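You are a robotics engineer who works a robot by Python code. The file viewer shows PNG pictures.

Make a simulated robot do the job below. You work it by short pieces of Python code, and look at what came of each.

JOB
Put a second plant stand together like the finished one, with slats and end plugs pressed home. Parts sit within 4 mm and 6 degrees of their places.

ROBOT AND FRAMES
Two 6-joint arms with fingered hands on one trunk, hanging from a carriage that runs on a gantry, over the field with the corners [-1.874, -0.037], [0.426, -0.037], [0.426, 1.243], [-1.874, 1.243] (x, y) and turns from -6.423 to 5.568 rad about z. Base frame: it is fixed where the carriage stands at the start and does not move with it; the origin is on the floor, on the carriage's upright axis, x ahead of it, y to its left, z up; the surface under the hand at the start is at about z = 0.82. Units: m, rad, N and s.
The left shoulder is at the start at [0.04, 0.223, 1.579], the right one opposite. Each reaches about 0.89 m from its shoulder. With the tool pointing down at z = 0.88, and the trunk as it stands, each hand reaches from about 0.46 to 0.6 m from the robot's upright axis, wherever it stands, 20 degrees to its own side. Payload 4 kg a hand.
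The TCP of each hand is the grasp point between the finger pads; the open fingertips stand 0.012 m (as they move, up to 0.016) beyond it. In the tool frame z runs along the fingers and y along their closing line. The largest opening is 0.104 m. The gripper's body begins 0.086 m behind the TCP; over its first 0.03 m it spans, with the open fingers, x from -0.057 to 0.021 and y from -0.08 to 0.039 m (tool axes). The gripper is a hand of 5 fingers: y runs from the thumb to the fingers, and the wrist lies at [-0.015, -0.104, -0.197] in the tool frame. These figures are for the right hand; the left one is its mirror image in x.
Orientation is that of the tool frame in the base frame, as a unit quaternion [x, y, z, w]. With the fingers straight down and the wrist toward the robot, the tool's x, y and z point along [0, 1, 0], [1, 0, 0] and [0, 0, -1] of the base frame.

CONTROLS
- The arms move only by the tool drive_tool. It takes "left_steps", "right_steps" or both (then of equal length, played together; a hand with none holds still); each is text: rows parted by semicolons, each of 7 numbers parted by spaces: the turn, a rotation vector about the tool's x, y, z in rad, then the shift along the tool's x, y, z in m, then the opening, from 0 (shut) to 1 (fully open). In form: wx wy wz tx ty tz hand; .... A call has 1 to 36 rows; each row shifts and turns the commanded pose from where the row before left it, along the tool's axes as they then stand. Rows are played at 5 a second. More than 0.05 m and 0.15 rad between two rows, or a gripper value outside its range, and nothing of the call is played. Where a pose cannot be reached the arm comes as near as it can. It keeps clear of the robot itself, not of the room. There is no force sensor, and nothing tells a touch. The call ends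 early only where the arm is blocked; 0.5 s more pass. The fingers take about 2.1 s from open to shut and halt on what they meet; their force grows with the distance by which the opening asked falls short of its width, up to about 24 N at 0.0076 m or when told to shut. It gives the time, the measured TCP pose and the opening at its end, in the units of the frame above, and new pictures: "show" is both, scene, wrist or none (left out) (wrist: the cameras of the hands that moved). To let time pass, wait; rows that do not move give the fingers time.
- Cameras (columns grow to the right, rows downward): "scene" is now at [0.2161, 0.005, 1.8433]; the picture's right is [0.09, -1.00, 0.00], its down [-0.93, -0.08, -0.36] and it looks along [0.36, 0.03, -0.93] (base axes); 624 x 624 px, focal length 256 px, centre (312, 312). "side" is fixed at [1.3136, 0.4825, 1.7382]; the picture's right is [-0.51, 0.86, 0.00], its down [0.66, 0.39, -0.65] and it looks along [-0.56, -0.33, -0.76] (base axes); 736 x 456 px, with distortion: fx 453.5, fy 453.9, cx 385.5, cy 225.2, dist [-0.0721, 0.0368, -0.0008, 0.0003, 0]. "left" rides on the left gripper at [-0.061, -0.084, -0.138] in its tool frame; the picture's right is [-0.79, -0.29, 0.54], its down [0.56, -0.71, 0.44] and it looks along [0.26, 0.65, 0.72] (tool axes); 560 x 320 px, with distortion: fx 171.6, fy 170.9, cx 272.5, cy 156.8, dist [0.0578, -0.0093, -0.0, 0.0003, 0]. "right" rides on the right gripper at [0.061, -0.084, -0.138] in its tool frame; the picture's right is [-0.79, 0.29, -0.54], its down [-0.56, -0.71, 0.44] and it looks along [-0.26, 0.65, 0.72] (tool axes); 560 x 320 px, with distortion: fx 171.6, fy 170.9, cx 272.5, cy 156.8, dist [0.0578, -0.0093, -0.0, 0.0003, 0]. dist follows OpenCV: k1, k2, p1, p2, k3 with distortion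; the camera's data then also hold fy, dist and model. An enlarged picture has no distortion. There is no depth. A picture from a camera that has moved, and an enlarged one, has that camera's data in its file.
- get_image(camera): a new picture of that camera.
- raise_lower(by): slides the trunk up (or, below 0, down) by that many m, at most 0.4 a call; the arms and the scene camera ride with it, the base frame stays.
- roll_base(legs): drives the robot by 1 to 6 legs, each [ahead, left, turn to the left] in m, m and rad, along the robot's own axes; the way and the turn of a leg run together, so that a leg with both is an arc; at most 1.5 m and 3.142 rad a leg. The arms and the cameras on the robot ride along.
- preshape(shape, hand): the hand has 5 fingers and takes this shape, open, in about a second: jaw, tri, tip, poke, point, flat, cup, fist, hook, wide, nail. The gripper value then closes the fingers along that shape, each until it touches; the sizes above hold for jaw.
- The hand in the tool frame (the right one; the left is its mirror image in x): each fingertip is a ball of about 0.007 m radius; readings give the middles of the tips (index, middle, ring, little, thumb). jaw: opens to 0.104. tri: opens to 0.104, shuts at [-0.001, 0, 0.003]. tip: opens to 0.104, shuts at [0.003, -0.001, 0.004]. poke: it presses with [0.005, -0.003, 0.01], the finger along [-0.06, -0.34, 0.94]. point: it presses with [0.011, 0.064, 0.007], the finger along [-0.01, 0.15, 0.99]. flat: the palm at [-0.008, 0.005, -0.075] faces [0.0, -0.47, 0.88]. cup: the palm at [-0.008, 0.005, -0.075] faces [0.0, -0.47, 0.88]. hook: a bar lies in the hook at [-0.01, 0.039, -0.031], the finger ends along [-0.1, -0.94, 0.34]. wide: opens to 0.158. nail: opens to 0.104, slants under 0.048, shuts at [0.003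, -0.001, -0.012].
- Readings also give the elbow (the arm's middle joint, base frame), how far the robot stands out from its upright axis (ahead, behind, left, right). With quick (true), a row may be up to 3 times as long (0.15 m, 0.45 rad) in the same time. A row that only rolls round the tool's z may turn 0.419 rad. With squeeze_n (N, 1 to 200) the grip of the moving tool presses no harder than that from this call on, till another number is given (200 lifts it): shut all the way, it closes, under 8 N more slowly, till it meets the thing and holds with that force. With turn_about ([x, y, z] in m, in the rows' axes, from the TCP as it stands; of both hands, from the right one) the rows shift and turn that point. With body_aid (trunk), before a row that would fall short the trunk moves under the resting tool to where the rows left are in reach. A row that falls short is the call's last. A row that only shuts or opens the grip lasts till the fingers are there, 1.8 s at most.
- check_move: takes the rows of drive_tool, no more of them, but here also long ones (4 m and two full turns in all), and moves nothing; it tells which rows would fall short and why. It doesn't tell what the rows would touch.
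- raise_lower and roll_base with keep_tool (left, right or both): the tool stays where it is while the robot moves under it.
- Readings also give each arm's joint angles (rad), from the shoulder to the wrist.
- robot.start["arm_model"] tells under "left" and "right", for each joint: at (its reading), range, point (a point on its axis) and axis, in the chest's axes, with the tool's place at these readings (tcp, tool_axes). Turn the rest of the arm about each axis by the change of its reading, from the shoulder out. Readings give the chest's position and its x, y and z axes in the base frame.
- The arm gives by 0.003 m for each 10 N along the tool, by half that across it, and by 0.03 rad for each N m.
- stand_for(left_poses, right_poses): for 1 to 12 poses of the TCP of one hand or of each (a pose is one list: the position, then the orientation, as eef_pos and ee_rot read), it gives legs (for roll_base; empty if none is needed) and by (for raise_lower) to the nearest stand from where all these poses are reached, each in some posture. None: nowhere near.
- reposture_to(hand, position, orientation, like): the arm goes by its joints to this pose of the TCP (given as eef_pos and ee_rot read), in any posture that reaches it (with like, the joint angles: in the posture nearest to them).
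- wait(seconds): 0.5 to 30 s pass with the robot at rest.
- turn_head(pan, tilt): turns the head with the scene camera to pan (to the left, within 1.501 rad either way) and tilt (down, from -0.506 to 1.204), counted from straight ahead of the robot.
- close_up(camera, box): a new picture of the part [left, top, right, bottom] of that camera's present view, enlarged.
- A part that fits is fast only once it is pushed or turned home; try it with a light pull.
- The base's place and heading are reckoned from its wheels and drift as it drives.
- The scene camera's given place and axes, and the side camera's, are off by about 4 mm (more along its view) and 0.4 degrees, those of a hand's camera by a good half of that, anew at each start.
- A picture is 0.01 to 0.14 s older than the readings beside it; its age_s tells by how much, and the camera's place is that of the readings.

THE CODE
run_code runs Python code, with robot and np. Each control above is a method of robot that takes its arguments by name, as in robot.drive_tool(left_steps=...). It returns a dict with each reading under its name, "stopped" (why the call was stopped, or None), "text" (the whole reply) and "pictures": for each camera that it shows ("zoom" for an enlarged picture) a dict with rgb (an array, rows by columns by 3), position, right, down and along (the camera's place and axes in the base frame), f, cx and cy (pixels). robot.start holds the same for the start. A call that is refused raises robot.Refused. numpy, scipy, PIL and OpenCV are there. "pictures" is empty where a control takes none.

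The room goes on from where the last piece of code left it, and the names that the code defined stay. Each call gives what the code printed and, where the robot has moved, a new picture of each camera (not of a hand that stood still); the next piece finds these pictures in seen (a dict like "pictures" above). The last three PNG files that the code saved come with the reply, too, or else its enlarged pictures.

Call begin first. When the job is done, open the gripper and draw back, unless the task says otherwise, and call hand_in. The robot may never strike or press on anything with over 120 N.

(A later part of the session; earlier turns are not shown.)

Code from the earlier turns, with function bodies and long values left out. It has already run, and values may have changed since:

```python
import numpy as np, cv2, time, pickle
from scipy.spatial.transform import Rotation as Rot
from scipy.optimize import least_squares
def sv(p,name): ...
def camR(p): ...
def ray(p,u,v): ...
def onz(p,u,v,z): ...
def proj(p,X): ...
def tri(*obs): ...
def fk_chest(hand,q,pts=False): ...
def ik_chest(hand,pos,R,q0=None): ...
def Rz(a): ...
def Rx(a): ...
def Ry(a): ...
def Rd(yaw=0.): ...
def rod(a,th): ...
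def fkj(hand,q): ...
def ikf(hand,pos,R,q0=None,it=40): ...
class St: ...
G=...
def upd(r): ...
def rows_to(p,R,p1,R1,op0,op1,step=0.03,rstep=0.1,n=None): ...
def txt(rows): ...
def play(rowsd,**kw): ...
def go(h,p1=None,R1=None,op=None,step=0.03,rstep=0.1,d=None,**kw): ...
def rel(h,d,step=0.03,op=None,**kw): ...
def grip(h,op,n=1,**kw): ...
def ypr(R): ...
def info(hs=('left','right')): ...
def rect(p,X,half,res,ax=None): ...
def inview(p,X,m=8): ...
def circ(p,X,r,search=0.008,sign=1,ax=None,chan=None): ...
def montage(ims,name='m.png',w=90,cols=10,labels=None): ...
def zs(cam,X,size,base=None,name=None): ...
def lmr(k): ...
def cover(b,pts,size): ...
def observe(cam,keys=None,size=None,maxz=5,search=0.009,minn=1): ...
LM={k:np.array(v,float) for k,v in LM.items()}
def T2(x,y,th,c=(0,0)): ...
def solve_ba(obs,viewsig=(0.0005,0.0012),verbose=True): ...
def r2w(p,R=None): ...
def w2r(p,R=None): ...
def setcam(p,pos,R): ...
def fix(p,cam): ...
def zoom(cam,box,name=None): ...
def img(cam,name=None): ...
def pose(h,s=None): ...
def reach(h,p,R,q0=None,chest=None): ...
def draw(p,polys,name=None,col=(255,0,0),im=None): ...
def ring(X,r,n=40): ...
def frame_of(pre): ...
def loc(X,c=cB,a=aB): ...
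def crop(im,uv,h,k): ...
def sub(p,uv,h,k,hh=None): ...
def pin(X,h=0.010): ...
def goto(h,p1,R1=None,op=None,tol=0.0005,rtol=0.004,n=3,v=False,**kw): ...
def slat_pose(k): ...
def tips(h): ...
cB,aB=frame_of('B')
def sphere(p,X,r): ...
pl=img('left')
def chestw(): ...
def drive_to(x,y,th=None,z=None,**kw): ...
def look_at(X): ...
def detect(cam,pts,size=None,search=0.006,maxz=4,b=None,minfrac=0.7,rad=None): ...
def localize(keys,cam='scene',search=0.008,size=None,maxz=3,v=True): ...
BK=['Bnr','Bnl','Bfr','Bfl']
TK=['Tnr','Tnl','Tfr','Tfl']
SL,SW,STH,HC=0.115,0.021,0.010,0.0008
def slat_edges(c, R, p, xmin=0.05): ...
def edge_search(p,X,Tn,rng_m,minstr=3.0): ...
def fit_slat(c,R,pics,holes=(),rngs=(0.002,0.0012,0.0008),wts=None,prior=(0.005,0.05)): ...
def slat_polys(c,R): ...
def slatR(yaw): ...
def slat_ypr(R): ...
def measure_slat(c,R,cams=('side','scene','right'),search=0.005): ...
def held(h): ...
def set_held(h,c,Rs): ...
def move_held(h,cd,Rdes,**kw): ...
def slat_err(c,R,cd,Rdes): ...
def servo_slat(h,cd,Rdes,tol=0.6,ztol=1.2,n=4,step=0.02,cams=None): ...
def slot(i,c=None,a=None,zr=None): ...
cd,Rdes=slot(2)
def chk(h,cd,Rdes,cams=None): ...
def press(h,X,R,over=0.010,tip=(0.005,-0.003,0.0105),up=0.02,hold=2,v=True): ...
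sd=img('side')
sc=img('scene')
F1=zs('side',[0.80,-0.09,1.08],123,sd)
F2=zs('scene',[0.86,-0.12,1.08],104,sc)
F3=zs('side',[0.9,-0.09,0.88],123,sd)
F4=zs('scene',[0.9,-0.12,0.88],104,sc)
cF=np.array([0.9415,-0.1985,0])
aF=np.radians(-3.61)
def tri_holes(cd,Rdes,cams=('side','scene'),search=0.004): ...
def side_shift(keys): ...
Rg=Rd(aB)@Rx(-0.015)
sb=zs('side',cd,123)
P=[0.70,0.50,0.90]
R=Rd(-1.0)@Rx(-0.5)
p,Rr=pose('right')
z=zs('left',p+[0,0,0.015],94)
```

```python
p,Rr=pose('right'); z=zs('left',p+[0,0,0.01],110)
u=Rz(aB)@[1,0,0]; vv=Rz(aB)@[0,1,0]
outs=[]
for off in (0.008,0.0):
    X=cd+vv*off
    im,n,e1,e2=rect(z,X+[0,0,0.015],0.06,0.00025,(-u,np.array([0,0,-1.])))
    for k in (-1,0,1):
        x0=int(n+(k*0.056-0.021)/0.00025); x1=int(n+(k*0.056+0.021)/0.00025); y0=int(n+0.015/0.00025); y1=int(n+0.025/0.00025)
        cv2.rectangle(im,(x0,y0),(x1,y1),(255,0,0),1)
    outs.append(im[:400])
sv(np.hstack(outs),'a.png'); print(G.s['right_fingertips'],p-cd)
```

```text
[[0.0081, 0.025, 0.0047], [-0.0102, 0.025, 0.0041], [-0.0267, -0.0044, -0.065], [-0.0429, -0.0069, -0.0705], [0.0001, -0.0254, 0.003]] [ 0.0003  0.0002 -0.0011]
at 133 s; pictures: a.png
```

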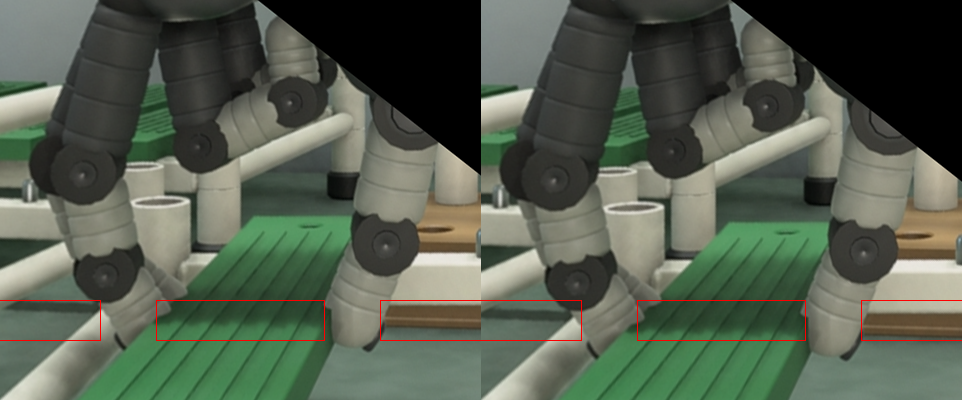

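```python
lib12 = r'''
def update_frame(pre,v=True):
    ks=[pre+k for k in ('nr','nl','fr','fl')]
    D=detect('side',{k:LM[k] for k in ks},search=0.008,minfrac=0.8)
    if len(D)<2: print('frame: only',list(D)); return frame_of(pre)
    A=np.array([LM[k][:2] for k in D]); B=np.array([D[k]['X'][:2] for k in D]); m=A.mean(0)
    f=least_squares(lambda x:((A-m)@Rz(x[2])[:2,:2].T+m+x[:2]-B).ravel()/0.0003,[0,0,0],loss='soft_l1')
    for k in ks: LM[k]=np.r_[Rz(f.x[2])[:2,:2]@(LM[k][:2]-m)+m+f.x[:2],LM[k][2]]
    if v: print('frame',pre,list(D),'moved',(f.x[:2]*1e3).round(1),'%.4f'%f.x[2],'res %.2f'%(np.abs(f.fun).max()*0.3))
    return frame_of(pre)
def shape(h,s):
    if G.s[h+'_shape']!=s: upd(robot.preshape(shape=s,hand=h)); G.op[h]=1.0
def pick_slat(k,h='right',flip=False,lift=0.95,zg=0.8326):
    c,a=slat_pose(k)
    if flip: a+=np.pi
    Rg=Rd(a)@Rx(-0.015)
    shape(h,'tri')
    if not goto(h,[c[0],c[1],0.87],Rg,op=0.52,n=2,tol=0.0015,rtol=0.01,step=0.03): return False
    goto(h,[c[0],c[1],0.839],Rg,n=2,tol=0.001,rtol=0.006,step=0.01)
    for t in range(3):
        goto(h,[c[0],c[1],zg+0.0006*t],Rg,n=1,step=0.004)
        for i in range(2):
            dz=pose(h)[0][2]-(zg+0.0006*t)
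            if dz>0.0007: rel(h,[0,0,-dz*0.8])
        grip(h,0,squeeze_n=200); o=G.s[h+'_opening']; print('grip',o,pose(h)[0]-c,tips(h)[[0,1,4],2])
        if 0.028<o<0.041: break
        grip(h,0.52); rel(h,[0,0,0.005])
    set_held(h,c+[0,0,HC],slatR(a))
    rel(h,[0,0,0.016],step=0.008)
    c0,R0_=held(h); c1,R1=measure_slat(c0,R0_,('side',h),search=0.006)
    print('lifted',((c1-c0)*1e3).round(1),slat_ypr(R1).round(1),G.got,'fit %.2f'%G.m,'open',G.s[h+'_opening'])
    if len(G.got)<2 or not 0.027<G.s[h+'_opening']<0.041 or np.linalg.norm(c1-c0)>0.008: return False
    set_held(h,c1,R1); p,R=pose(h); go(h,[p[0],p[1],lift],step=0.02)
    return True
'''
open('/workdir/lib12.py','w').write(lib12); exec(lib12)
grip('right',0.48); rel('right',[0,0,0.03],step=0.01)
go('left',[0.62,0.72,0.98],Rd(-0.5)@Rx(-0.2),step=0.04,rstep=0.14); go('left',[0.55,0.82,1.0],Rd(0),step=0.04,rstep=0.14)
go('right',[0.58,0.19,0.95],Rd(0))
cB,aB=update_frame('B')
c,a=slat_pose('s1')
drive_to(c[0]-0.33,c[1]+0.26); look_at(c)
FREE=['s%d'%i for i in range(1,10)]
def freek(): return [k+s for k in FREE for s in 'LR']
localize(freek()+BK,maxz=2)
print(pick_slat('s1')); FREE.remove('s1'); sv(G.pics[0],'a.png')
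```

```text
frame B ['Bnl', 'Bfr', 'Bfl'] moved [ 0.  -0.1] -0.0004 res 0.06
localize ['s3R', 's5L', 's6R', 's7R', 's8L', 's8R', 's9L', 's3L', 's4L'] shift mm [-0.  -0.3] rot -0.0001 res max 0.24 off [-0.0006  0.0007 -0.0001]
grip 0.0324 [0.0003 0.0009 0.0026] [0.8285 0.8285 0.829 ]
lifted [-1.  -2.3 -0.7] [ 0.7  0.3 -0.1] ['siL', 'siR', 'riL', 'riR'] fit 0.13 open 0.0323
True
at 152 s; pictures: scene, right, left, side, a.png
```

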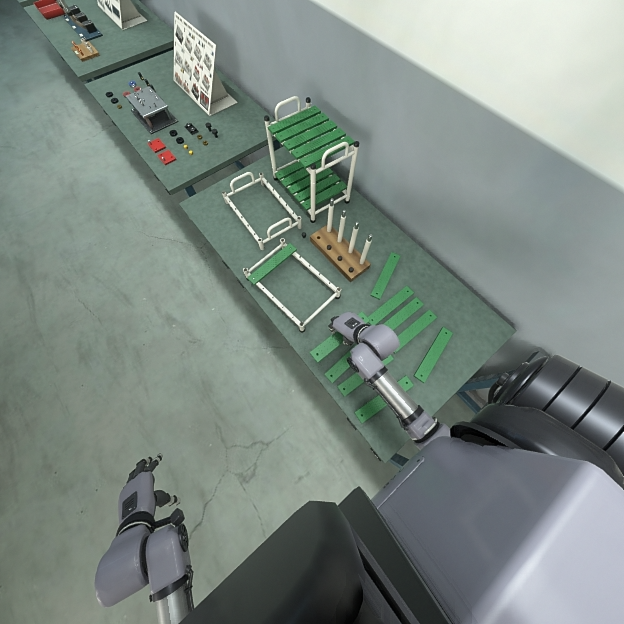

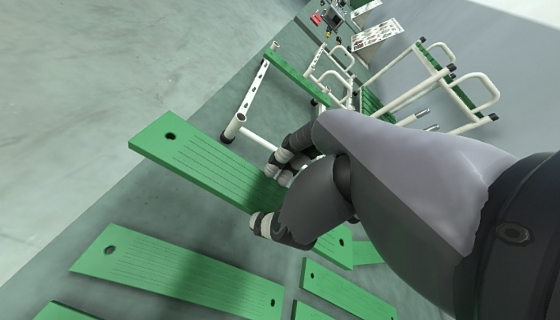

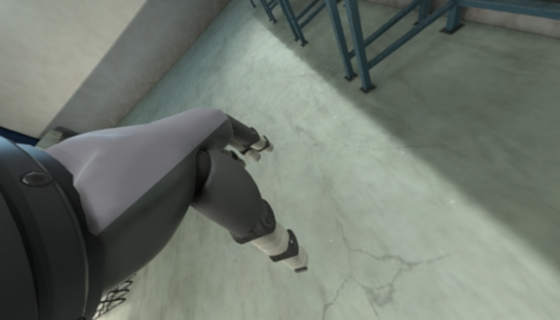

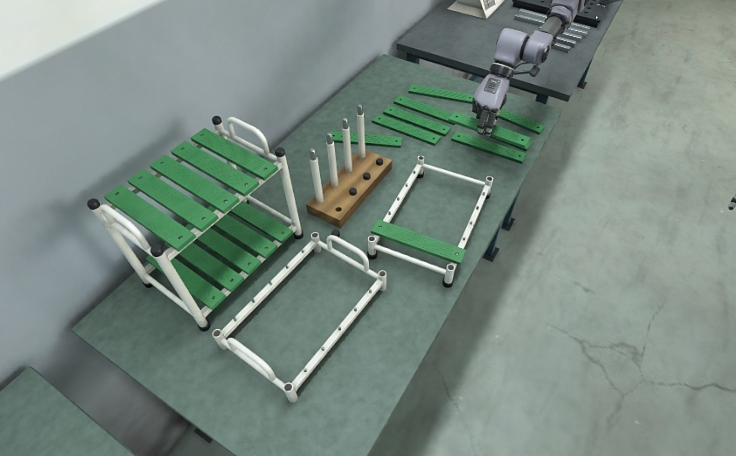

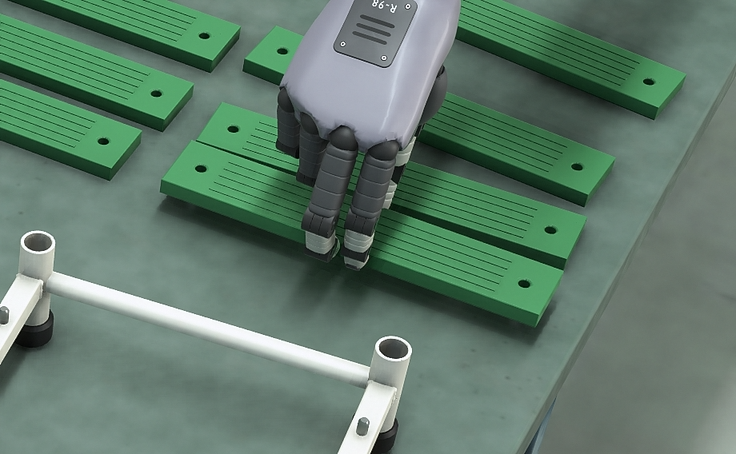

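```python
lib13 = r'''
def chk(h,cd,Rdes,cams=None):
    c0,R0_=held(h); c,R=measure_slat(c0,R0_,cams or ('side','scene',h)); set_held(h,c,R)
    e=slat_err(c,R,cd,Rdes); print('  L',e[0].round(1),'R',e[1].round(1),'roll %.1f'%slat_ypr(R)[1],G.got,'fit %.2f'%G.m,'jump',((c-c0)*1e3).round(1)); return e
def place_slat(cd,Rdes,h='right',low=0.005,rise=0.0):
    move_held(h,cd+[0,0,0.04],Rdes)
    if not servo_slat(h,cd+[0,0,0.013],Rdes,tol=0.75,n=5): print('not aligned'); return False
    c,R=held(h); d=cd+[0,0,low]-c; d[:2]*=0.5
    rel(h,d,step=0.003); e=chk(h,cd,Rdes)
    if max(np.linalg.norm(x[:2]) for x in e)>2.0 or max(x[2] for x in e)>8.6: print('not engaged'); return False
    if rise: rel(h,[0,0,rise],op=0.44)
    grip(h,0.44); rel(h,[0,0,0.04],step=0.008)
    c,R=measure_slat(cd,Rdes,('side','scene')); e=slat_err(c,R,cd,Rdes); print('released L',e[0].round(1),'R',e[1].round(1),G.got,'fit %.2f'%G.m)
    return max(np.linalg.norm(x) for x in e)<2.0
def press(h,X,R,over=0.010,tip=(0.005,-0.003,0.0105),up=0.02,hold=2,v=True):
    tip=np.array(tip)*([1,1,1] if h=='right' else [-1,1,1])
    P=np.array(X)-R@tip
    if not goto(h,P+[0,0,up],R,tol=0.0015,rtol=0.012,n=2,step=0.02):
        if not goto(h,P+[0,0,up],R,tol=0.0015,rtol=0.012,n=2,step=0.01): return False
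    p0,Rm=pose(h); o=G.op[h]
    rows=rows_to(p0,Rm,P+[0,0,0.002],Rm,o,o,0.01)+rows_to(P+[0,0,0.002],Rm,P-[0,0,over],Rm,o,o,0.003)+[np.r_[np.zeros(6),o]]*hold
    r=play({h:rows}); p1,R1=pose(h)
    if v: print('  press dev',((p1-P)*1e3).round(1),'F~%.0f'%((p1[2]-P[2]+over)/0.0003),'tip',G.s[h+'_fingertips'][0],[l for l in r['text'].split('\n') if 'block' in l or 'short' in l or 'back' in l])
    rel(h,[0,0,up+over],step=0.01)
    return True
def press_slat(cd,Rdes,yaw,h='right',over=0.011):
    shape(h,'poke'); G.op[h]=0.0; grip(h,0.0)
    for s in (1,-1): press(h,cd+Rdes@[s*0.087,0,-0.0005],Rd(yaw),over=over)
    rel(h,[0,0,0.03])
'''
open('/workdir/lib13.py','w').write(lib13); exec(lib13)
cd,Rdes=slot(-2)
drive_to(cd[0]-0.38,cd[1]+0.28); look_at(cd+[0.1,0,0]); localize(BK+TK,maxz=2)
ok=place_slat(cd,Rdes); print(ok); sv(G.pics[0],'a.png')
```

```text
localize ['Bfr', 'Tnr', 'Tnl', 'Tfr', 'Tfl'] shift mm [0.3 0.3] rot 0.0001 res max 0.31 off [-0.0003  0.0009  0.    ]
  L [1.3 3.6 1.8] R [-0.6  3.4  1.2] roll 0.2 ['siL', 'siR', 'scL', 'riL', 'riR'] fit 0.16 jump [0.5 1.9 1. ]
  L [-0.1 -0.4 -0.2] R [ 1.1 -0.3  0.4] roll -0.2 ['siL', 'siR', 'scL', 'riL', 'riR'] fit 0.16 jump [-0.3  0.1 -0.5]
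  L [ 0.3 -0.3  0.3] R [-0.5 -0.4 -0.6] roll 0.1 ['siL', 'siR', 'scL', 'riL', 'riR'] fit 0.17 jump [-0.7  0.  -0.2]
  L [0.3 0.  5.5] R [-0.1 -0.   4.9] roll 0.4 ['siL', 'siR', 'scL', 'riL', 'riR'] fit 0.14 jump [ 1.7 -0.9 -0.6]
released L [0.  0.3 0.1] R [3.1 0.7 2.6] ['siL', 'siR', 'scL'] fit 0.12
False
at 162 s; pictures: scene, right, left, side, a.png
```

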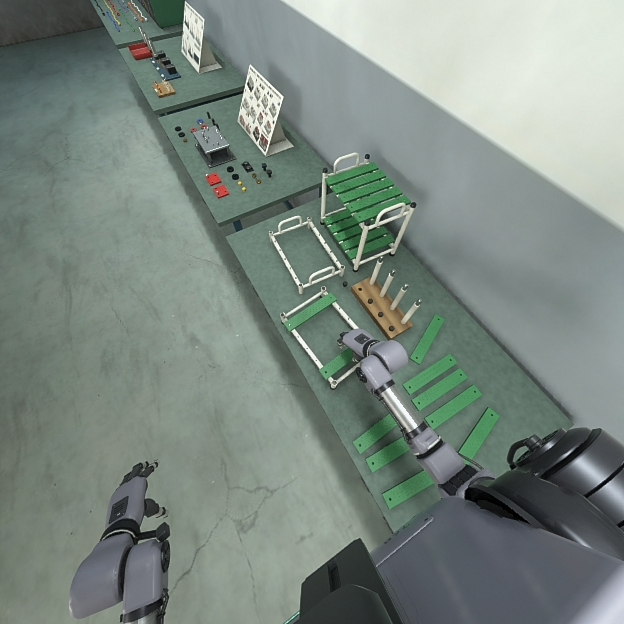

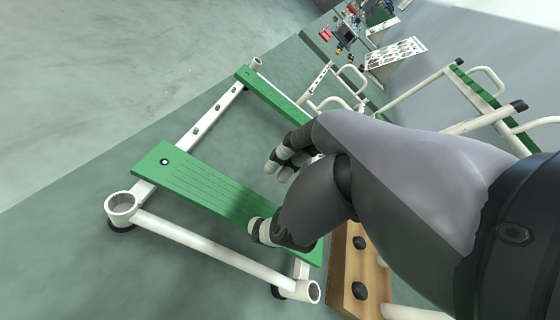

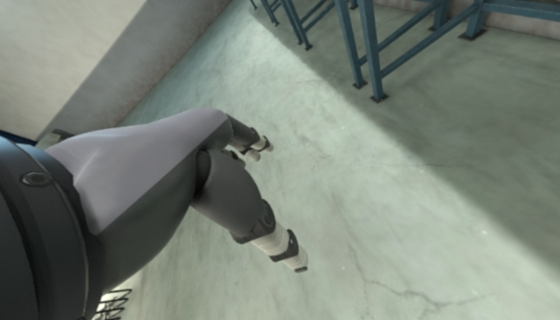

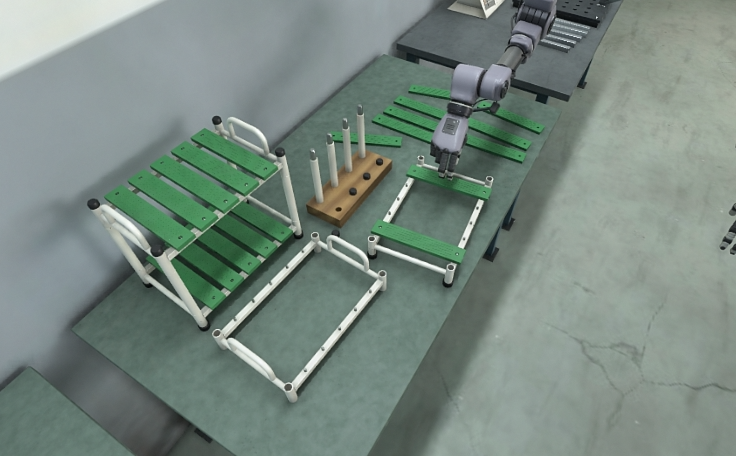

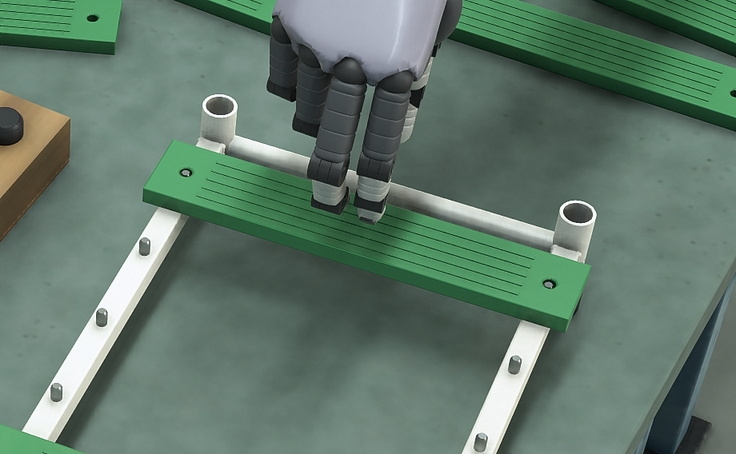

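```python
def seated(cd,Rdes):
    pts={'sL':cd+Rdes@[0.1,0,-HC],'sR':cd+Rdes@[-0.1,0,-HC]}
    D=detect('side',pts,search=0.006,minfrac=0.4,rad=0.0036); G.pics=[d['p'] for d in D.values()]
    e={k:((D[k]['X']-pts[k])*1e3)[:2].round(1) for k in D}; print('seated?',e)
    return len(e)==2 and max(np.linalg.norm(x) for x in e.values())<1.5
lib13=lib13.replace("""    c,R=measure_slat(cd,Rdes,('side','scene')); e=slat_err(c,R,cd,Rdes); print('released L',e[0].round(1),'R',e[1].round(1),G.got,'fit %.2f'%G.m)
    return max(np.linalg.norm(x) for x in e)<2.0""","    return seated(cd,Rdes)"); exec(lib13)
def pull_test(cd,Rdes,yaw,keys,h='right',dz=0.0018,up=0.005):
    shape(h,'tri'); Rg=Rd(yaw)@Rx(-0.015)
    goto(h,cd+[0,0,0.03],Rg,op=0.44,n=2,tol=0.001); goto(h,cd+[0,0,0.016],Rg,n=2,tol=0.0007,step=0.01); rel(h,[0,0,dz-0.016],step=0.005)
    grip(h,0,squeeze_n=200); print('pull: open',G.s[h+'_opening'],(pose(h)[0]-cd)*1e3)
    rel(h,[0,0,up],step=0.002); print('  frame',side_shift(keys),(pose(h)[0]-cd)*1e3); seated(cd,Rdes)
    rel(h,[0,0,-up],step=0.002); grip(h,0.44); rel(h,[0,0,0.04],step=0.008)
seated(cd,Rdes)
press_slat(cd,Rdes,aB); seated(cd,Rdes)
pull_test(cd,Rdes,aB,BK); sv(G.pics[0],'a.png')
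cB,aB=update_frame('B')
```

```text
seated? {'sL': array([-0.1, -0. ]), 'sR': array([0.4, 0.2])}
  press dev [ 2.8  2.  -5.9] F~17 tip [0.0044, -0.013, -0.0028] []
  press dev [ 3.9  2.3 -2.6] F~28 tip [0.0057, -0.0066, 0.0013] []
seated? {'sL': array([-0.2, -0.3]), 'sR': array([ 0.3, -0.1])}
pull: open 0.0341 [-0.7941  0.7593  0.1165]
  frame {'Bnr': [-1.5, -0.4], 'Bnl': [-1.3, -0.0], 'Bfr': [-0.0, -0.0], 'Bfl': [0.3, 0.0]} [ 0.1059 -0.4407  4.0165]
seated? {'sL': array([-1.4, -0.2]), 'sR': array([-1. , -0.3])}
frame B ['Bnr', 'Bnl', 'Bfr', 'Bfl'] moved [-0.3 -0.2] 0.0012 res 0.11
at 186 s; pictures: scene, right, side, a.png
```

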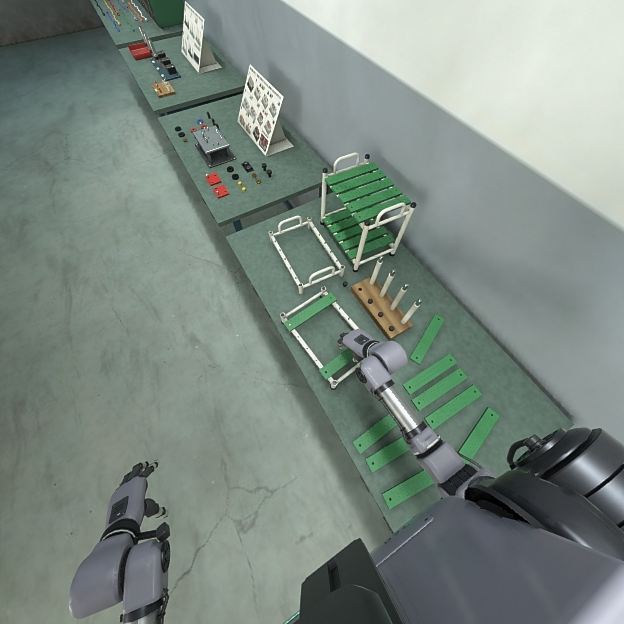

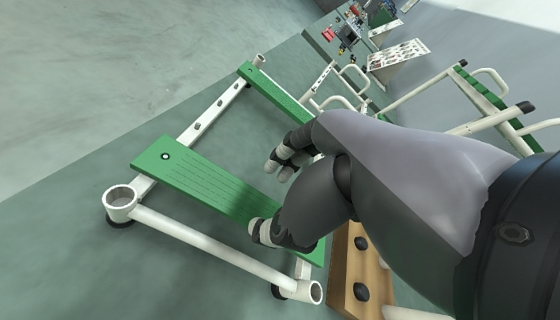

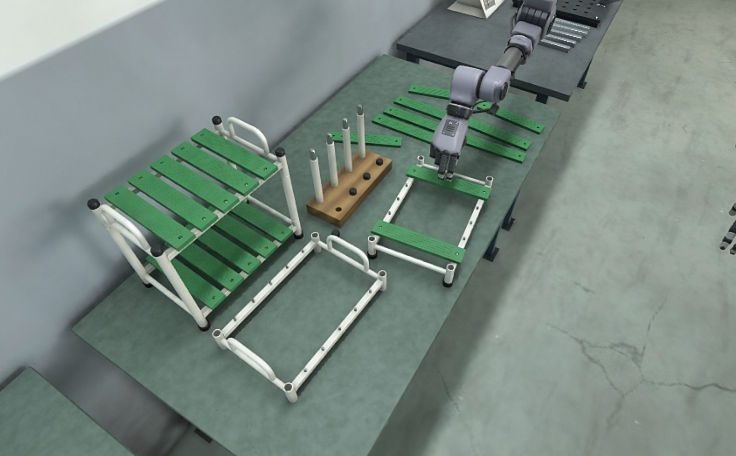

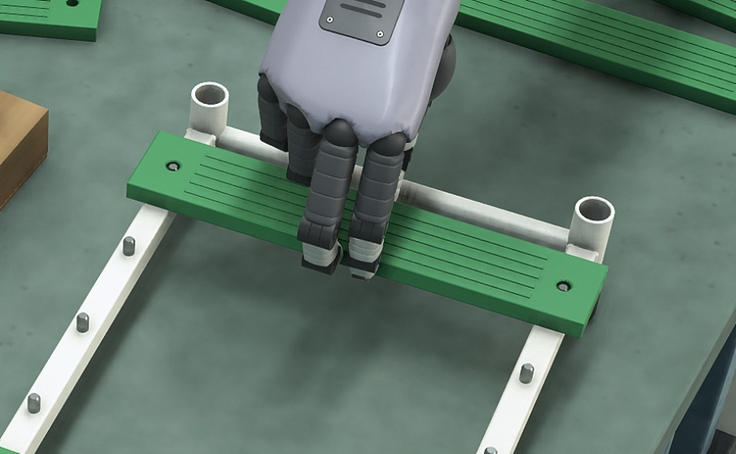

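```python
def fetch(k,cz=None,relx=0.33):
    p,R=pose('right'); go('right',[p[0],p[1],0.96])
    c,a=slat_pose(k); ch,_=chestw()
    go('right',[ch[0]+0.37,ch[1]-0.27,0.97],Rd(0))
    drive_to(c[0]-relx,c[1]+0.27,0,z=cz); look_at(c+[0.1,0,0])
    localize(freek()+BK,maxz=2)
    ok=pick_slat(k); print('picked',ok)
    if ok: FREE.remove(k)
    return ok
def bring(cd):
    drive_to(min(cd[0]-0.39,0.42),cd[1]+0.28,0); look_at(cd+[0.05,0,0]); localize(BK+TK,maxz=2)
if fetch('s2'):
    cd,Rdes=slot(-1); bring(cd)
    ok=place_slat(cd,Rdes,low=0.0055); print(ok); sv(G.pics[0],'a.png')
```

```text
localize ['s5L', 's6L', 's6R', 's7R', 's8R', 's9L', 's9R', 's2L', 's4L', 's4R'] shift mm [-0.5 -0.5] rot -0.0002 res max 0.48 off [-0.0007  0.0005 -0.0002]
grip 0.0348 [-0.0015 -0.0009  0.0028] [0.8293 0.83   0.8295]
lifted [-1.7 -0.5 -0.8] [ 3.5 -0.1 -0.1] ['siL', 'siR', 'riL', 'riR'] fit 0.14 open 0.0338
picked True
localize ['Bfr', 'Tnr', 'Tnl', 'Tfr', 'Tfl', 'Bnl'] shift mm [0.5 0.5] rot 0.0003 res max 0.58 off [-0.0002  0.0008  0.    ]
  L [-0.5 -0.1  2.4] R [-1.3 -0.1 -1.1] roll 0.0 ['siL', 'siR', 'riL', 'riR'] fit 0.20 jump [-0.3 -0.3  1.5]
  L [0.6 2.1 1.6] R [0.  2.  0.8] roll -0.6 ['siL', 'siR', 'scL', 'riL', 'riR'] fit 0.18 jump [0.3 1.6 1.3]
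  L [-1.8 -1.3 -0.9] R [-1.2 -1.2 -1.7] roll 0.3 ['siL', 'siR', 'scL', 'riL', 'riR'] fit 0.19 jump [-0.8 -1.9 -1.3]
  L [ 2.1 -0.2  0.4] R [ 1.3 -0.3  0.7] roll 0.4 ['siL', 'siR', 'scL', 'riL', 'riR'] fit 0.15 jump [1.2 1.5 0.1]
  L [-1.6 -0.1 -0.8] R [-0.7 -0.  -0.3] roll -0.1 ['siL', 'siR', 'scL', 'riL', 'riR'] fit 0.16 jump [ 0.5 -0.5 -0.7]
not aligned
False
at 209 s; pictures: scene, right, left, side, a.png
```

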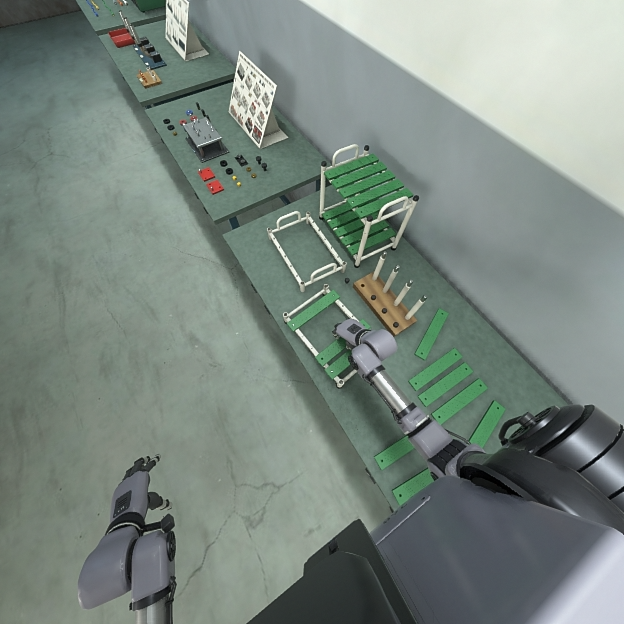

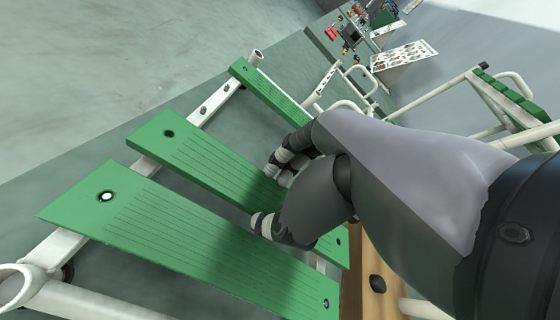

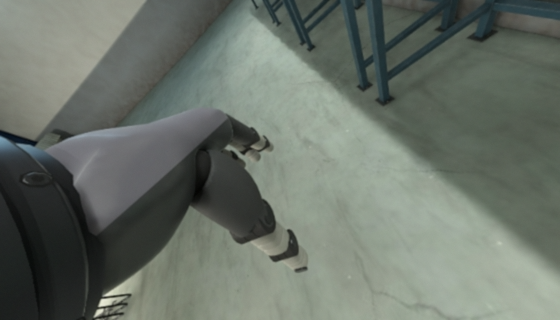

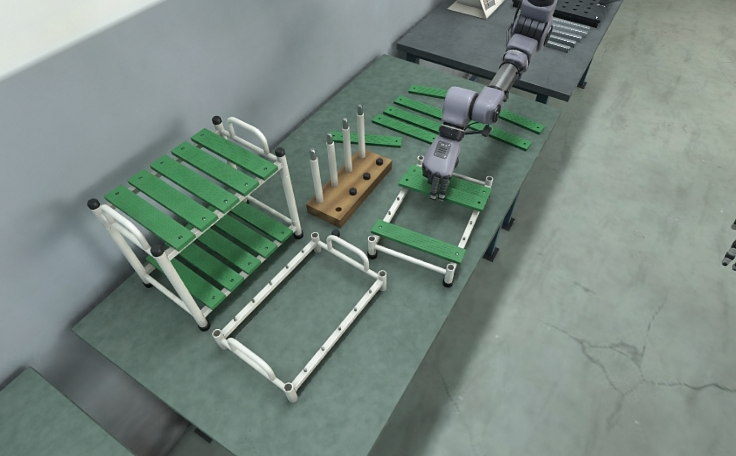

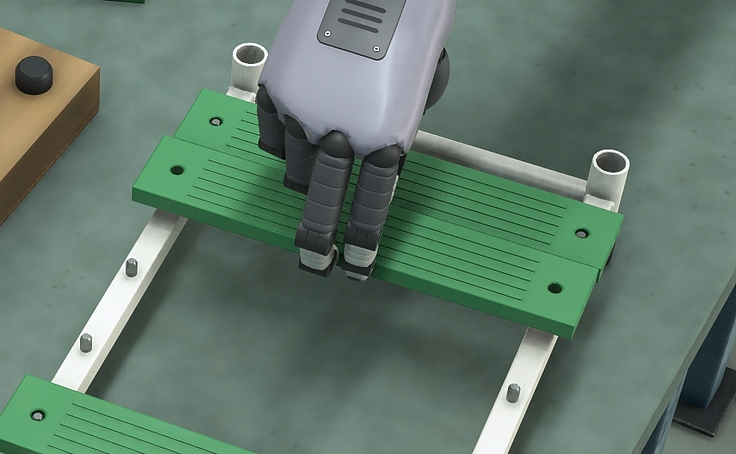

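```python
lib14 = r'''
def anchor(p,keys,search=0.003):
    e=[]
    for k in keys:
        if inview(p,LM[k],15):
            d=circ(p,LM[k],lmr(k),search)
            if d['ok'] and d['frac']>0.8: e.append(LM[k]-d['X'])
    if e: p['position']=p['position']+np.median(e,axis=0)
    p['anch']=len(e); return p
def fit_slat(c,R,pics,holes=(),rngs=(0.002,0.0012,0.0008),wts=None,prior=(0.005,0.05)):
    c=np.array(c,float); c0=c.copy(); R00=R.copy(); w=np.zeros(3)
    isw=lambda p:p['cam'] in ('left','right')
    for rg in rngs:
        data=[]
        for p in pics:
            P,T=slat_edges(c,R,p); uv,n,ok,mpp,pr=edge_search(p,c+w*isw(p)+P@R.T,T@R.T,rg)
            gr=lambda a:(a[:,1]>1.25*a[:,0]+5)&(a[:,1]>1.15*a[:,2])
            ok&=gr(pr[:,0])|gr(pr[:,-1])
            data.append((p,P[ok],uv[ok],n[ok],mpp[ok]))
        def res(x):
            R2=Rot.from_rotvec(x[3:6]).as_matrix()@R; c2=c+x[:3]; out=[(c2-c0)/prior[0],Rot.from_matrix(R2@R00.T).as_rotvec()/prior[1],x[6:]/0.0004]
            for p,P,uv,n,mpp in data:
                if len(P): out.append(((proj(p,c2+x[6:]*isw(p)+P@R2.T)-uv)*n).sum(1)*mpp/0.0003)
            for p,sg,uv in holes:
                X=c2+x[6:]*isw(p)+R2@[sg*0.1,0,-HC]; out.append((proj(p,X)[0]-uv)*((X-p['position'])@p['along'])/p['f']/0.00012)
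            return np.concatenate(out)
        f=least_squares(res,np.r_[np.zeros(6),w],loss='soft_l1',f_scale=1.5,x_scale=[1e-3]*3+[1e-2]*3+[1e-3]*3)
        c=c+f.x[:3]; R=Rot.from_rotvec(f.x[3:6]).as_matrix()@R; w=f.x[6:]
    G.w=w
    return c,R,float(np.median(np.abs(f.fun[9:]))*0.3) if len(f.fun)>9 else 9,[len(d[1]) for d in data]
def measure_slat(c,R,cams=('side','scene','right'),search=0.005):
    pts={'sL':c+R@[0.1,0,-HC],'sR':c+R@[-0.1,0,-HC]}; pics=[]; holes=[]; got=[]
    for cam in cams:
        b=img(cam)
        for box,ks in cover(b,pts,{'scene':110,'side':140}.get(cam,170)):
            p=zoom(cam,box); pics.append(p)
            if cam=='scene': anchor(p,G.anch)
            for k in ks:
                d=circ(p,pts[k],0.0036,search)
                if d['ok'] and d['frac']>0.6 and inview(p,d['X']): holes.append((p,1 if k=='sL' else -1,d['uv'])); got.append(cam[:2]+k[1])
    c1,R1=c,R
    if len(holes)>=2: c1,R1,_,_=fit_slat(c,R,[],holes,rngs=(0,),prior=(0.003,0.02))
    c1,R1,m,n=fit_slat(c1,R1,pics,holes,rngs=(0.0015,0.001))
    G.pics=pics; G.got=' '.join(got); G.m=m
    return c1,R1
def servo_slat(h,cd,Rdes,tol=0.6,ztol=1.3,n=4,step=0.02,cams=None):
    for i in range(n):
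        c,R=held(h); g=1.0 if np.linalg.norm(cd-c)>0.005 else 0.55
        r=move_held(h,c+g*(cd-c),Rot.from_rotvec((0.5+g/2)*Rot.from_matrix(Rdes@R.T).as_rotvec()).as_matrix()@R,step=step)
        if r.get('stopped') or 'short by' in r['text']: print(r['text']); return False
        e=chk(h,cd,Rdes,cams)
        if max(np.linalg.norm(x[:2]) for x in e)<tol and max(abs(x[2]) for x in e)<ztol: return True
    return max(np.linalg.norm(x[:2]) for x in e)<1.7*tol
def place_slat(cd,Rdes,h='right',low=0.005,rise=0.0):
    if np.linalg.norm(held(h)[0]-cd)>0.02: move_held(h,cd+[0,0,0.04],Rdes)
    if not servo_slat(h,cd+[0,0,0.013],Rdes,tol=0.8,n=6): print('not aligned'); return False
    c,R=held(h); d=cd+[0,0,low]-c; d[:2]*=0.4
    rel(h,d,step=0.003); e=chk(h,cd,Rdes)
    if max(np.linalg.norm(x[:2]) for x in e)>2.0 or max(x[2] for x in e)>8.6: print('not engaged'); return False
    if rise: rel(h,[0,0,rise],op=0.44)
    grip(h,0.44); rel(h,[0,0,0.04],step=0.008)
    return seated(cd,Rdes)
def press_slat(cd,Rdes,yaw,h='right',over=0.011,tilt=0.26):
    shape(h,'poke'); G.op[h]=0.0; grip(h,0.0)
    R=Rd(yaw)@Rx(-tilt); tip=np.array([0.0053,-0.0015,0.0035])+0.007*R[2]*-1
    for s in (1,-1): press(h,cd+Rdes@[s*0.087,0,-0.0005],R,over=over,tip=tip)
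    p,_=pose(h); go(h,p+[0,0,0.03],Rd(yaw))
'''
open('/workdir/lib14.py','w').write(lib14); exec(lib14)
G.anch=BK+TK
R=Rd(0)@Rx(-0.26); print(R@[-0.06,-0.34,0.94])
chk('right',cd+[0,0,0.013],Rdes); print(G.w)
ok=place_slat(cd,Rdes,low=0.0055); print(ok); sv(G.pics[0],'a.png')
```

```text
[-0.0869 -0.06   -0.9958]
  L [-2.  -0.  -1.3] R [-1.1  0.1 -0.6] roll 0.2 siL siR scL riL riR fit 0.19 jump [-0.4  0.1 -0.4]
[ 0.0005 -0.0028  0.0008]
  L [-0.1 -0.2  0.7] R [-0.5 -0.3 -0. ] roll 0.1 siL siR scL riL riR fit 0.18 jump [-0.6 -1.  -0.2]
  L [0.1 0.4 3.8] R [-0.6  0.3  7.4] roll 0.5 siL siR scL riL riR fit 0.15 jump [ 0.4  0.9 -0.7]
seated? {'sL': array([0.3, 0.1]), 'sR': array([-0.3,  0.2])}
True
at 213 s; pictures: scene, right, side, a.png
```

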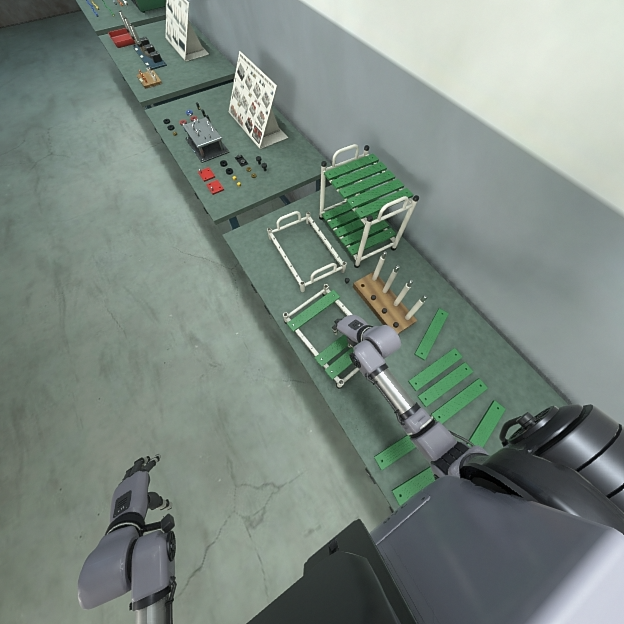

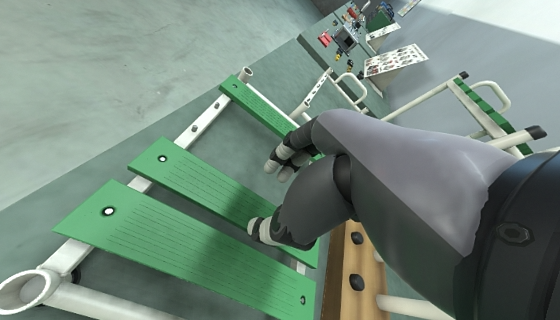

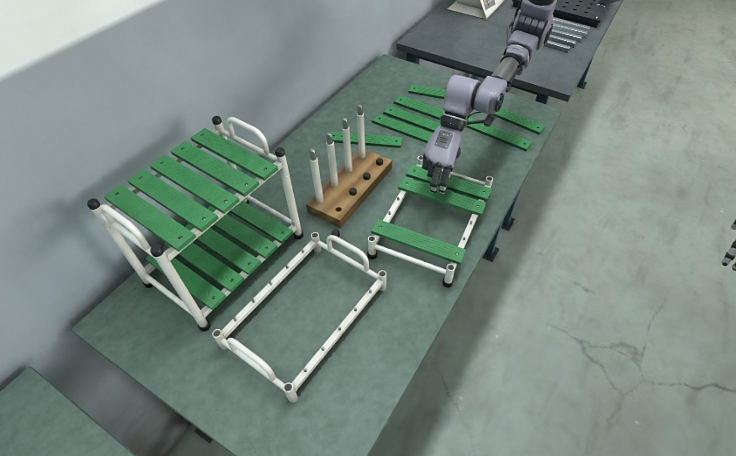

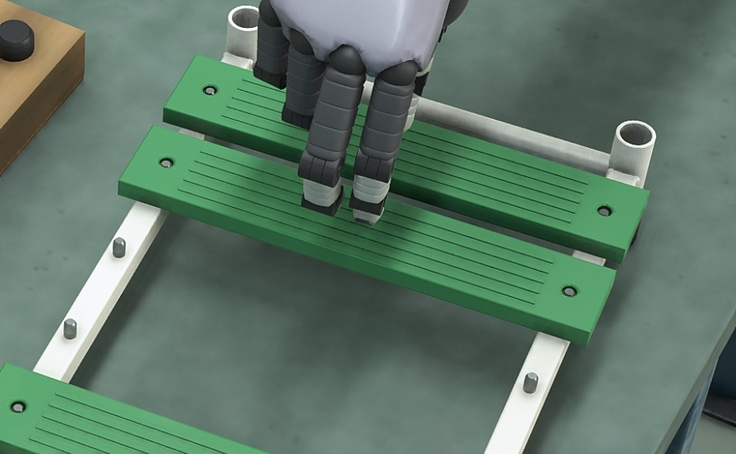

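```python
press_slat(cd,Rdes,aB); seated(cd,Rdes)
pull_test(cd,Rdes,aB,BK,dz=0.003,up=0.005); sv(G.pics[0],'a.png')
cB,aB=update_frame('B')
```

```text
press dev [ 4.6  0.2 -2.2] F~29 tip [0.005, -0.0029, 0.0019] []
  press dev [ 3.6 -0.7 -2.1] F~30 tip [0.005, -0.004, 0.0007] []
seated? {'sL': array([ 0.3, -0. ]), 'sR': array([-0.2,  0.1])}
pull: open 0.0194 [6.6167 1.3352 8.7165]
  frame {'Bnr': [-8.3, -1.6], 'Bnl': [-9.2, -1.7], 'Bfr': [-8.6, -0.1], 'Bfl': [-9.5, -0.2]} [0.8167 0.835  9.0165]
seated? {}
Traceback (most recent call last):
  File "code40", line 3, in <module>
    pull_test(cd,Rdes,aB,BK,dz=0.003,up=0.005); sv(G.pics[0],'a.png')
                                                   ~~~~~~^^^
IndexError: list index out of range
at 244 s; pictures: scene, right, side, 606_zoom.png, 607_zoom.png, 609_zoom.png
```

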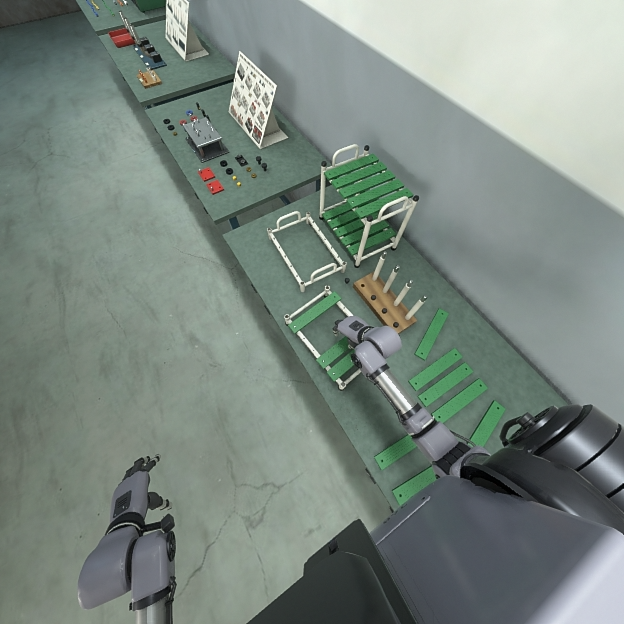

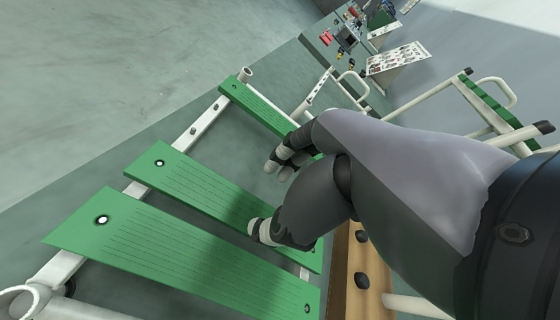

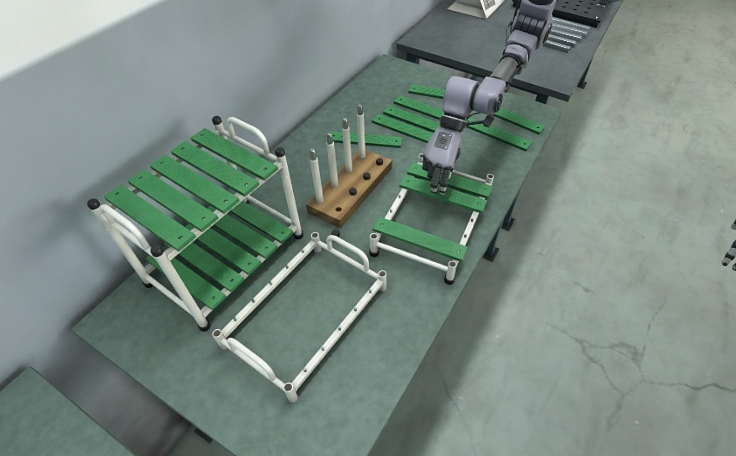

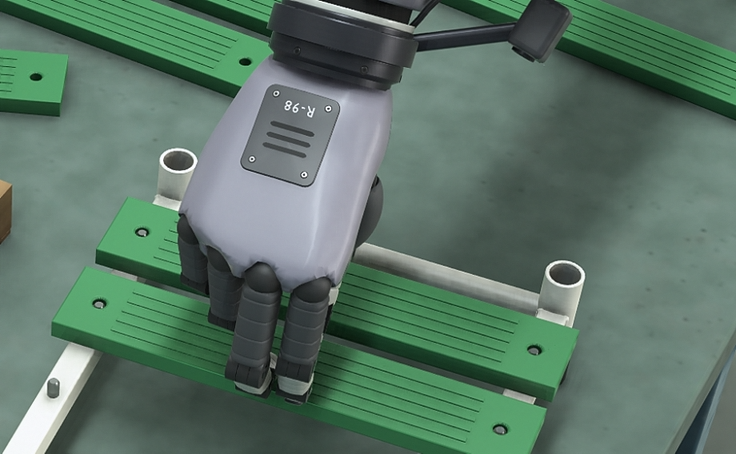

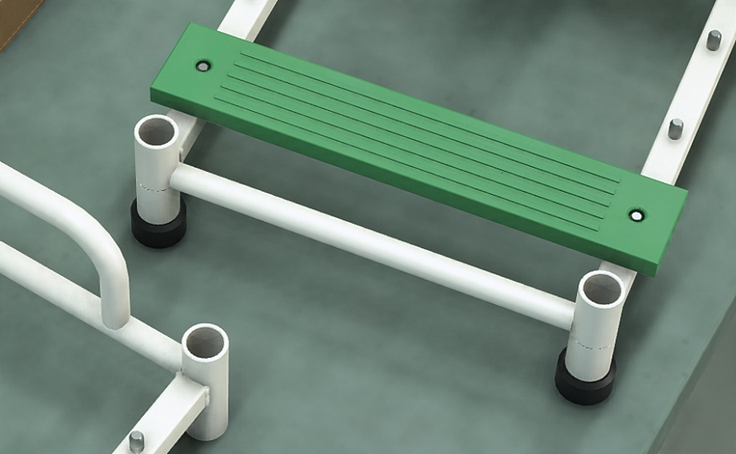

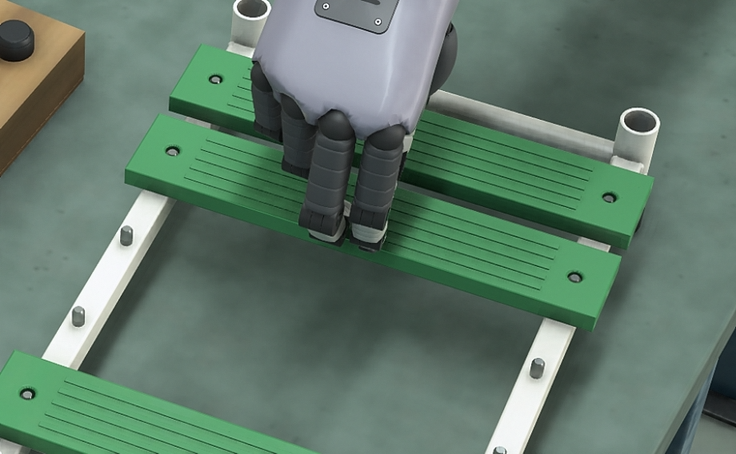

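```python
for k in BK: LM[k]=LM[k]+[-0.009,-0.001,0]
go('right',[0.42,0.19,0.97],Rd(0))
cB,aB=update_frame('B'); cB,aB=update_frame('B'); print(cB,np.degrees(aB))
for i in (-2,-1,2): seated(*slot(i))
if fetch('s3'):
    cd,Rdes=slot(0); bring(cd)
    ok=place_slat(cd,Rdes,low=0.0055); print(ok)
sv(G.pics[0],'a.png')
```

```text
frame B ['Bnr', 'Bnl', 'Bfr', 'Bfl'] moved [0.1 0.1] 0.0046 res 0.08
frame B ['Bnr', 'Bnl', 'Bfr', 'Bfl'] moved [-0.  0.] 0.0000 res 0.09
[0.5656 0.1892 0.8904] 6.49298628066197
seated? {'sL': array([-0.3, -0.2]), 'sR': array([0.3, 0. ])}
seated? {'sL': array([ 0.3, -0.1]), 'sR': array([-0.2,  0. ])}
seated? {'sL': array([-0.2, -0.1]), 'sR': array([-0.4, -0. ])}
localize ['s5L', 's6L', 's6R', 's7R', 's8R', 's9L', 's9R', 'Bnr', 'Bnl', 'Bfr', 'Bfl'] shift mm [-0.1 -0.5] rot -0.0001 res max 0.65 off [-0.0004  0.0003 -0.0001]
grip 0.0349 [-0.0003  0.0007  0.0032] [0.8296 0.8289 0.8306]
lifted [-1.3  0.1  3.1] [-2.8 -0.2  0.2] siL siR riL riR fit 0.20 open 0.0314
picked True
localize ['Bfr', 'Tnr', 'Tnl', 'Tfr', 'Tfl', 'Bnl'] shift mm [0.1 0.7] rot 0.0001 res max 0.60 off [-0.0003  0.0009  0.    ]
  L [-0.6  0.2 -1.9] R [-3.2 -0.1 -1.7] roll 0.5 siL siR scL riL riR fit 0.18 jump [-1.2 -0.3 -0.8]
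  L [0.1 0.5 0.7] R [-1.   0.4 -0.6] roll 0.1 siL siR riL riR fit 0.14 jump [-1.1  0.7 -0.4]
  L [0.4 0.3 0.1] R [-0.3  0.2 -0. ] roll -0.2 siL siR scL riL riR fit 0.18 jump [ 0.1 -0.1 -0. ]
  L [ 0.3 -0.1  4.6] R [-0.3 -0.1  4. ] roll 0.5 siL siR scL scR riL riR fit 0.22 jump [ 0.7 -0.6 -0. ]
seated? {'sL': array([0.5, 0. ]), 'sR': array([0.4, 0.3])}
True
at 272 s; pictures: scene, right, left, side, a.png
```

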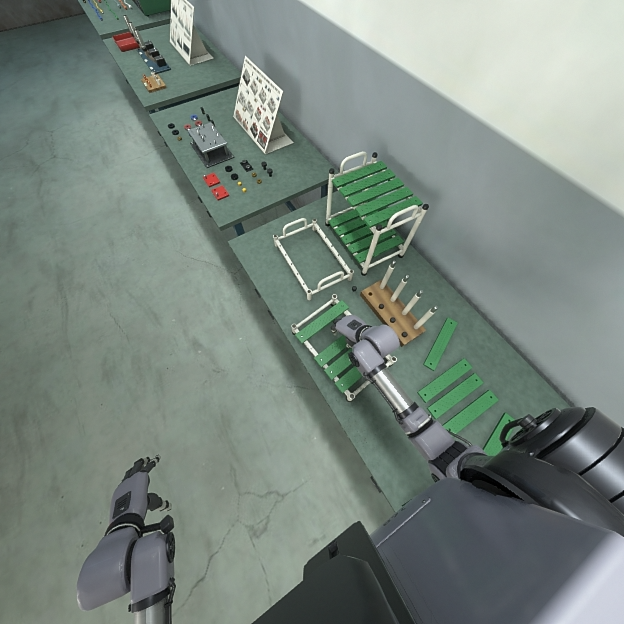

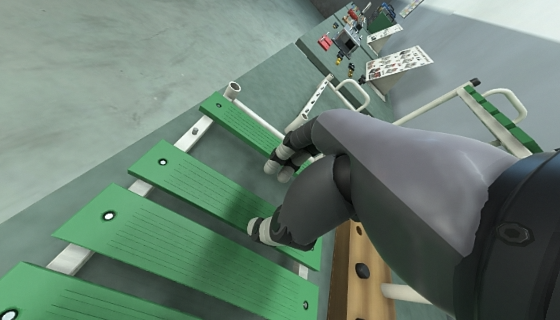

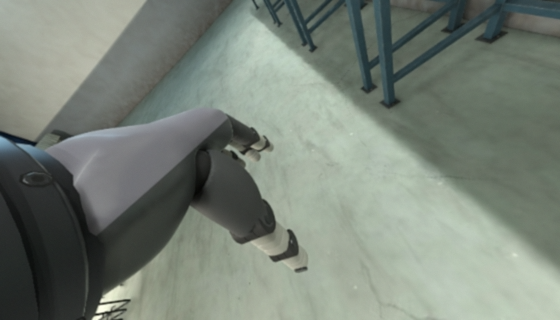

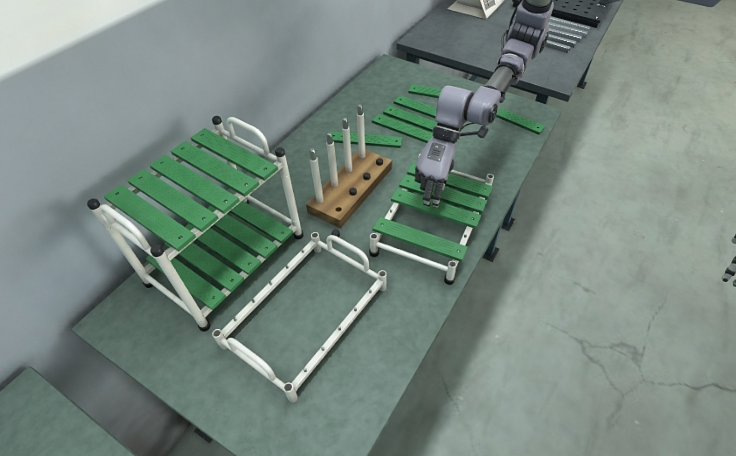

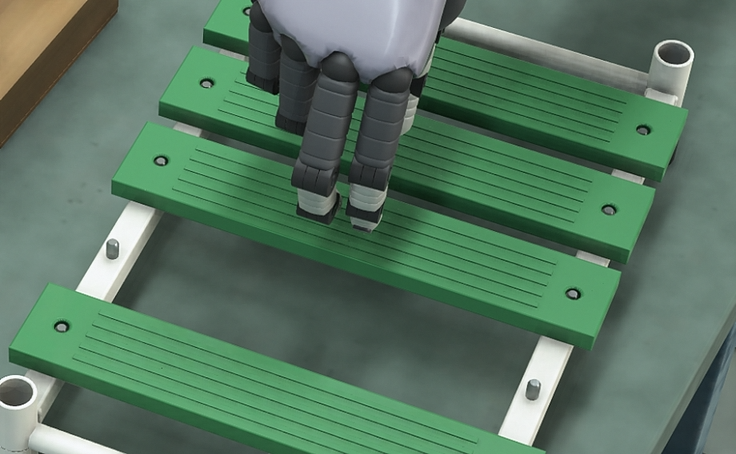

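```python
press_slat(cd,Rdes,aB); seated(cd,Rdes)
cB,aB=update_frame('B')
sd=img('side'); print(tri((pl,478,82),(sd,568,98)),tri((pl,349,101),(sd,398,42)))
print(G.s['right_elbow'],G.s['stands out'])
z=zoom('side',[380,0,640,161],'a.png')
```

```text
press dev [ 1.6  0.  -1.1] F~33 tip [0.0049, -0.0035, 0.0015] []
  press dev [ 4.4  0.1 -1.8] F~31 tip [0.0053, -0.0038, 0.0017] []
seated? {'sL': array([ 0. , -0.2]), 'sR': array([ 0., -0.])}
frame B ['Bnr', 'Bnl', 'Bfr', 'Bfl'] moved [-0. -0.] -0.0001 res 0.08
(array([-0.234 ,  0.3375,  0.8015]), np.float64(0.0006556605193655571)) (array([-0.2335, -0.3749,  0.8162]), np.float64(0.0027238380660118025))
[0.1607, 0.1229, 1.1927] [0.448, 0.179, 0.452, 0.436]
at 286 s; pictures: scene, right, side, a.png
```

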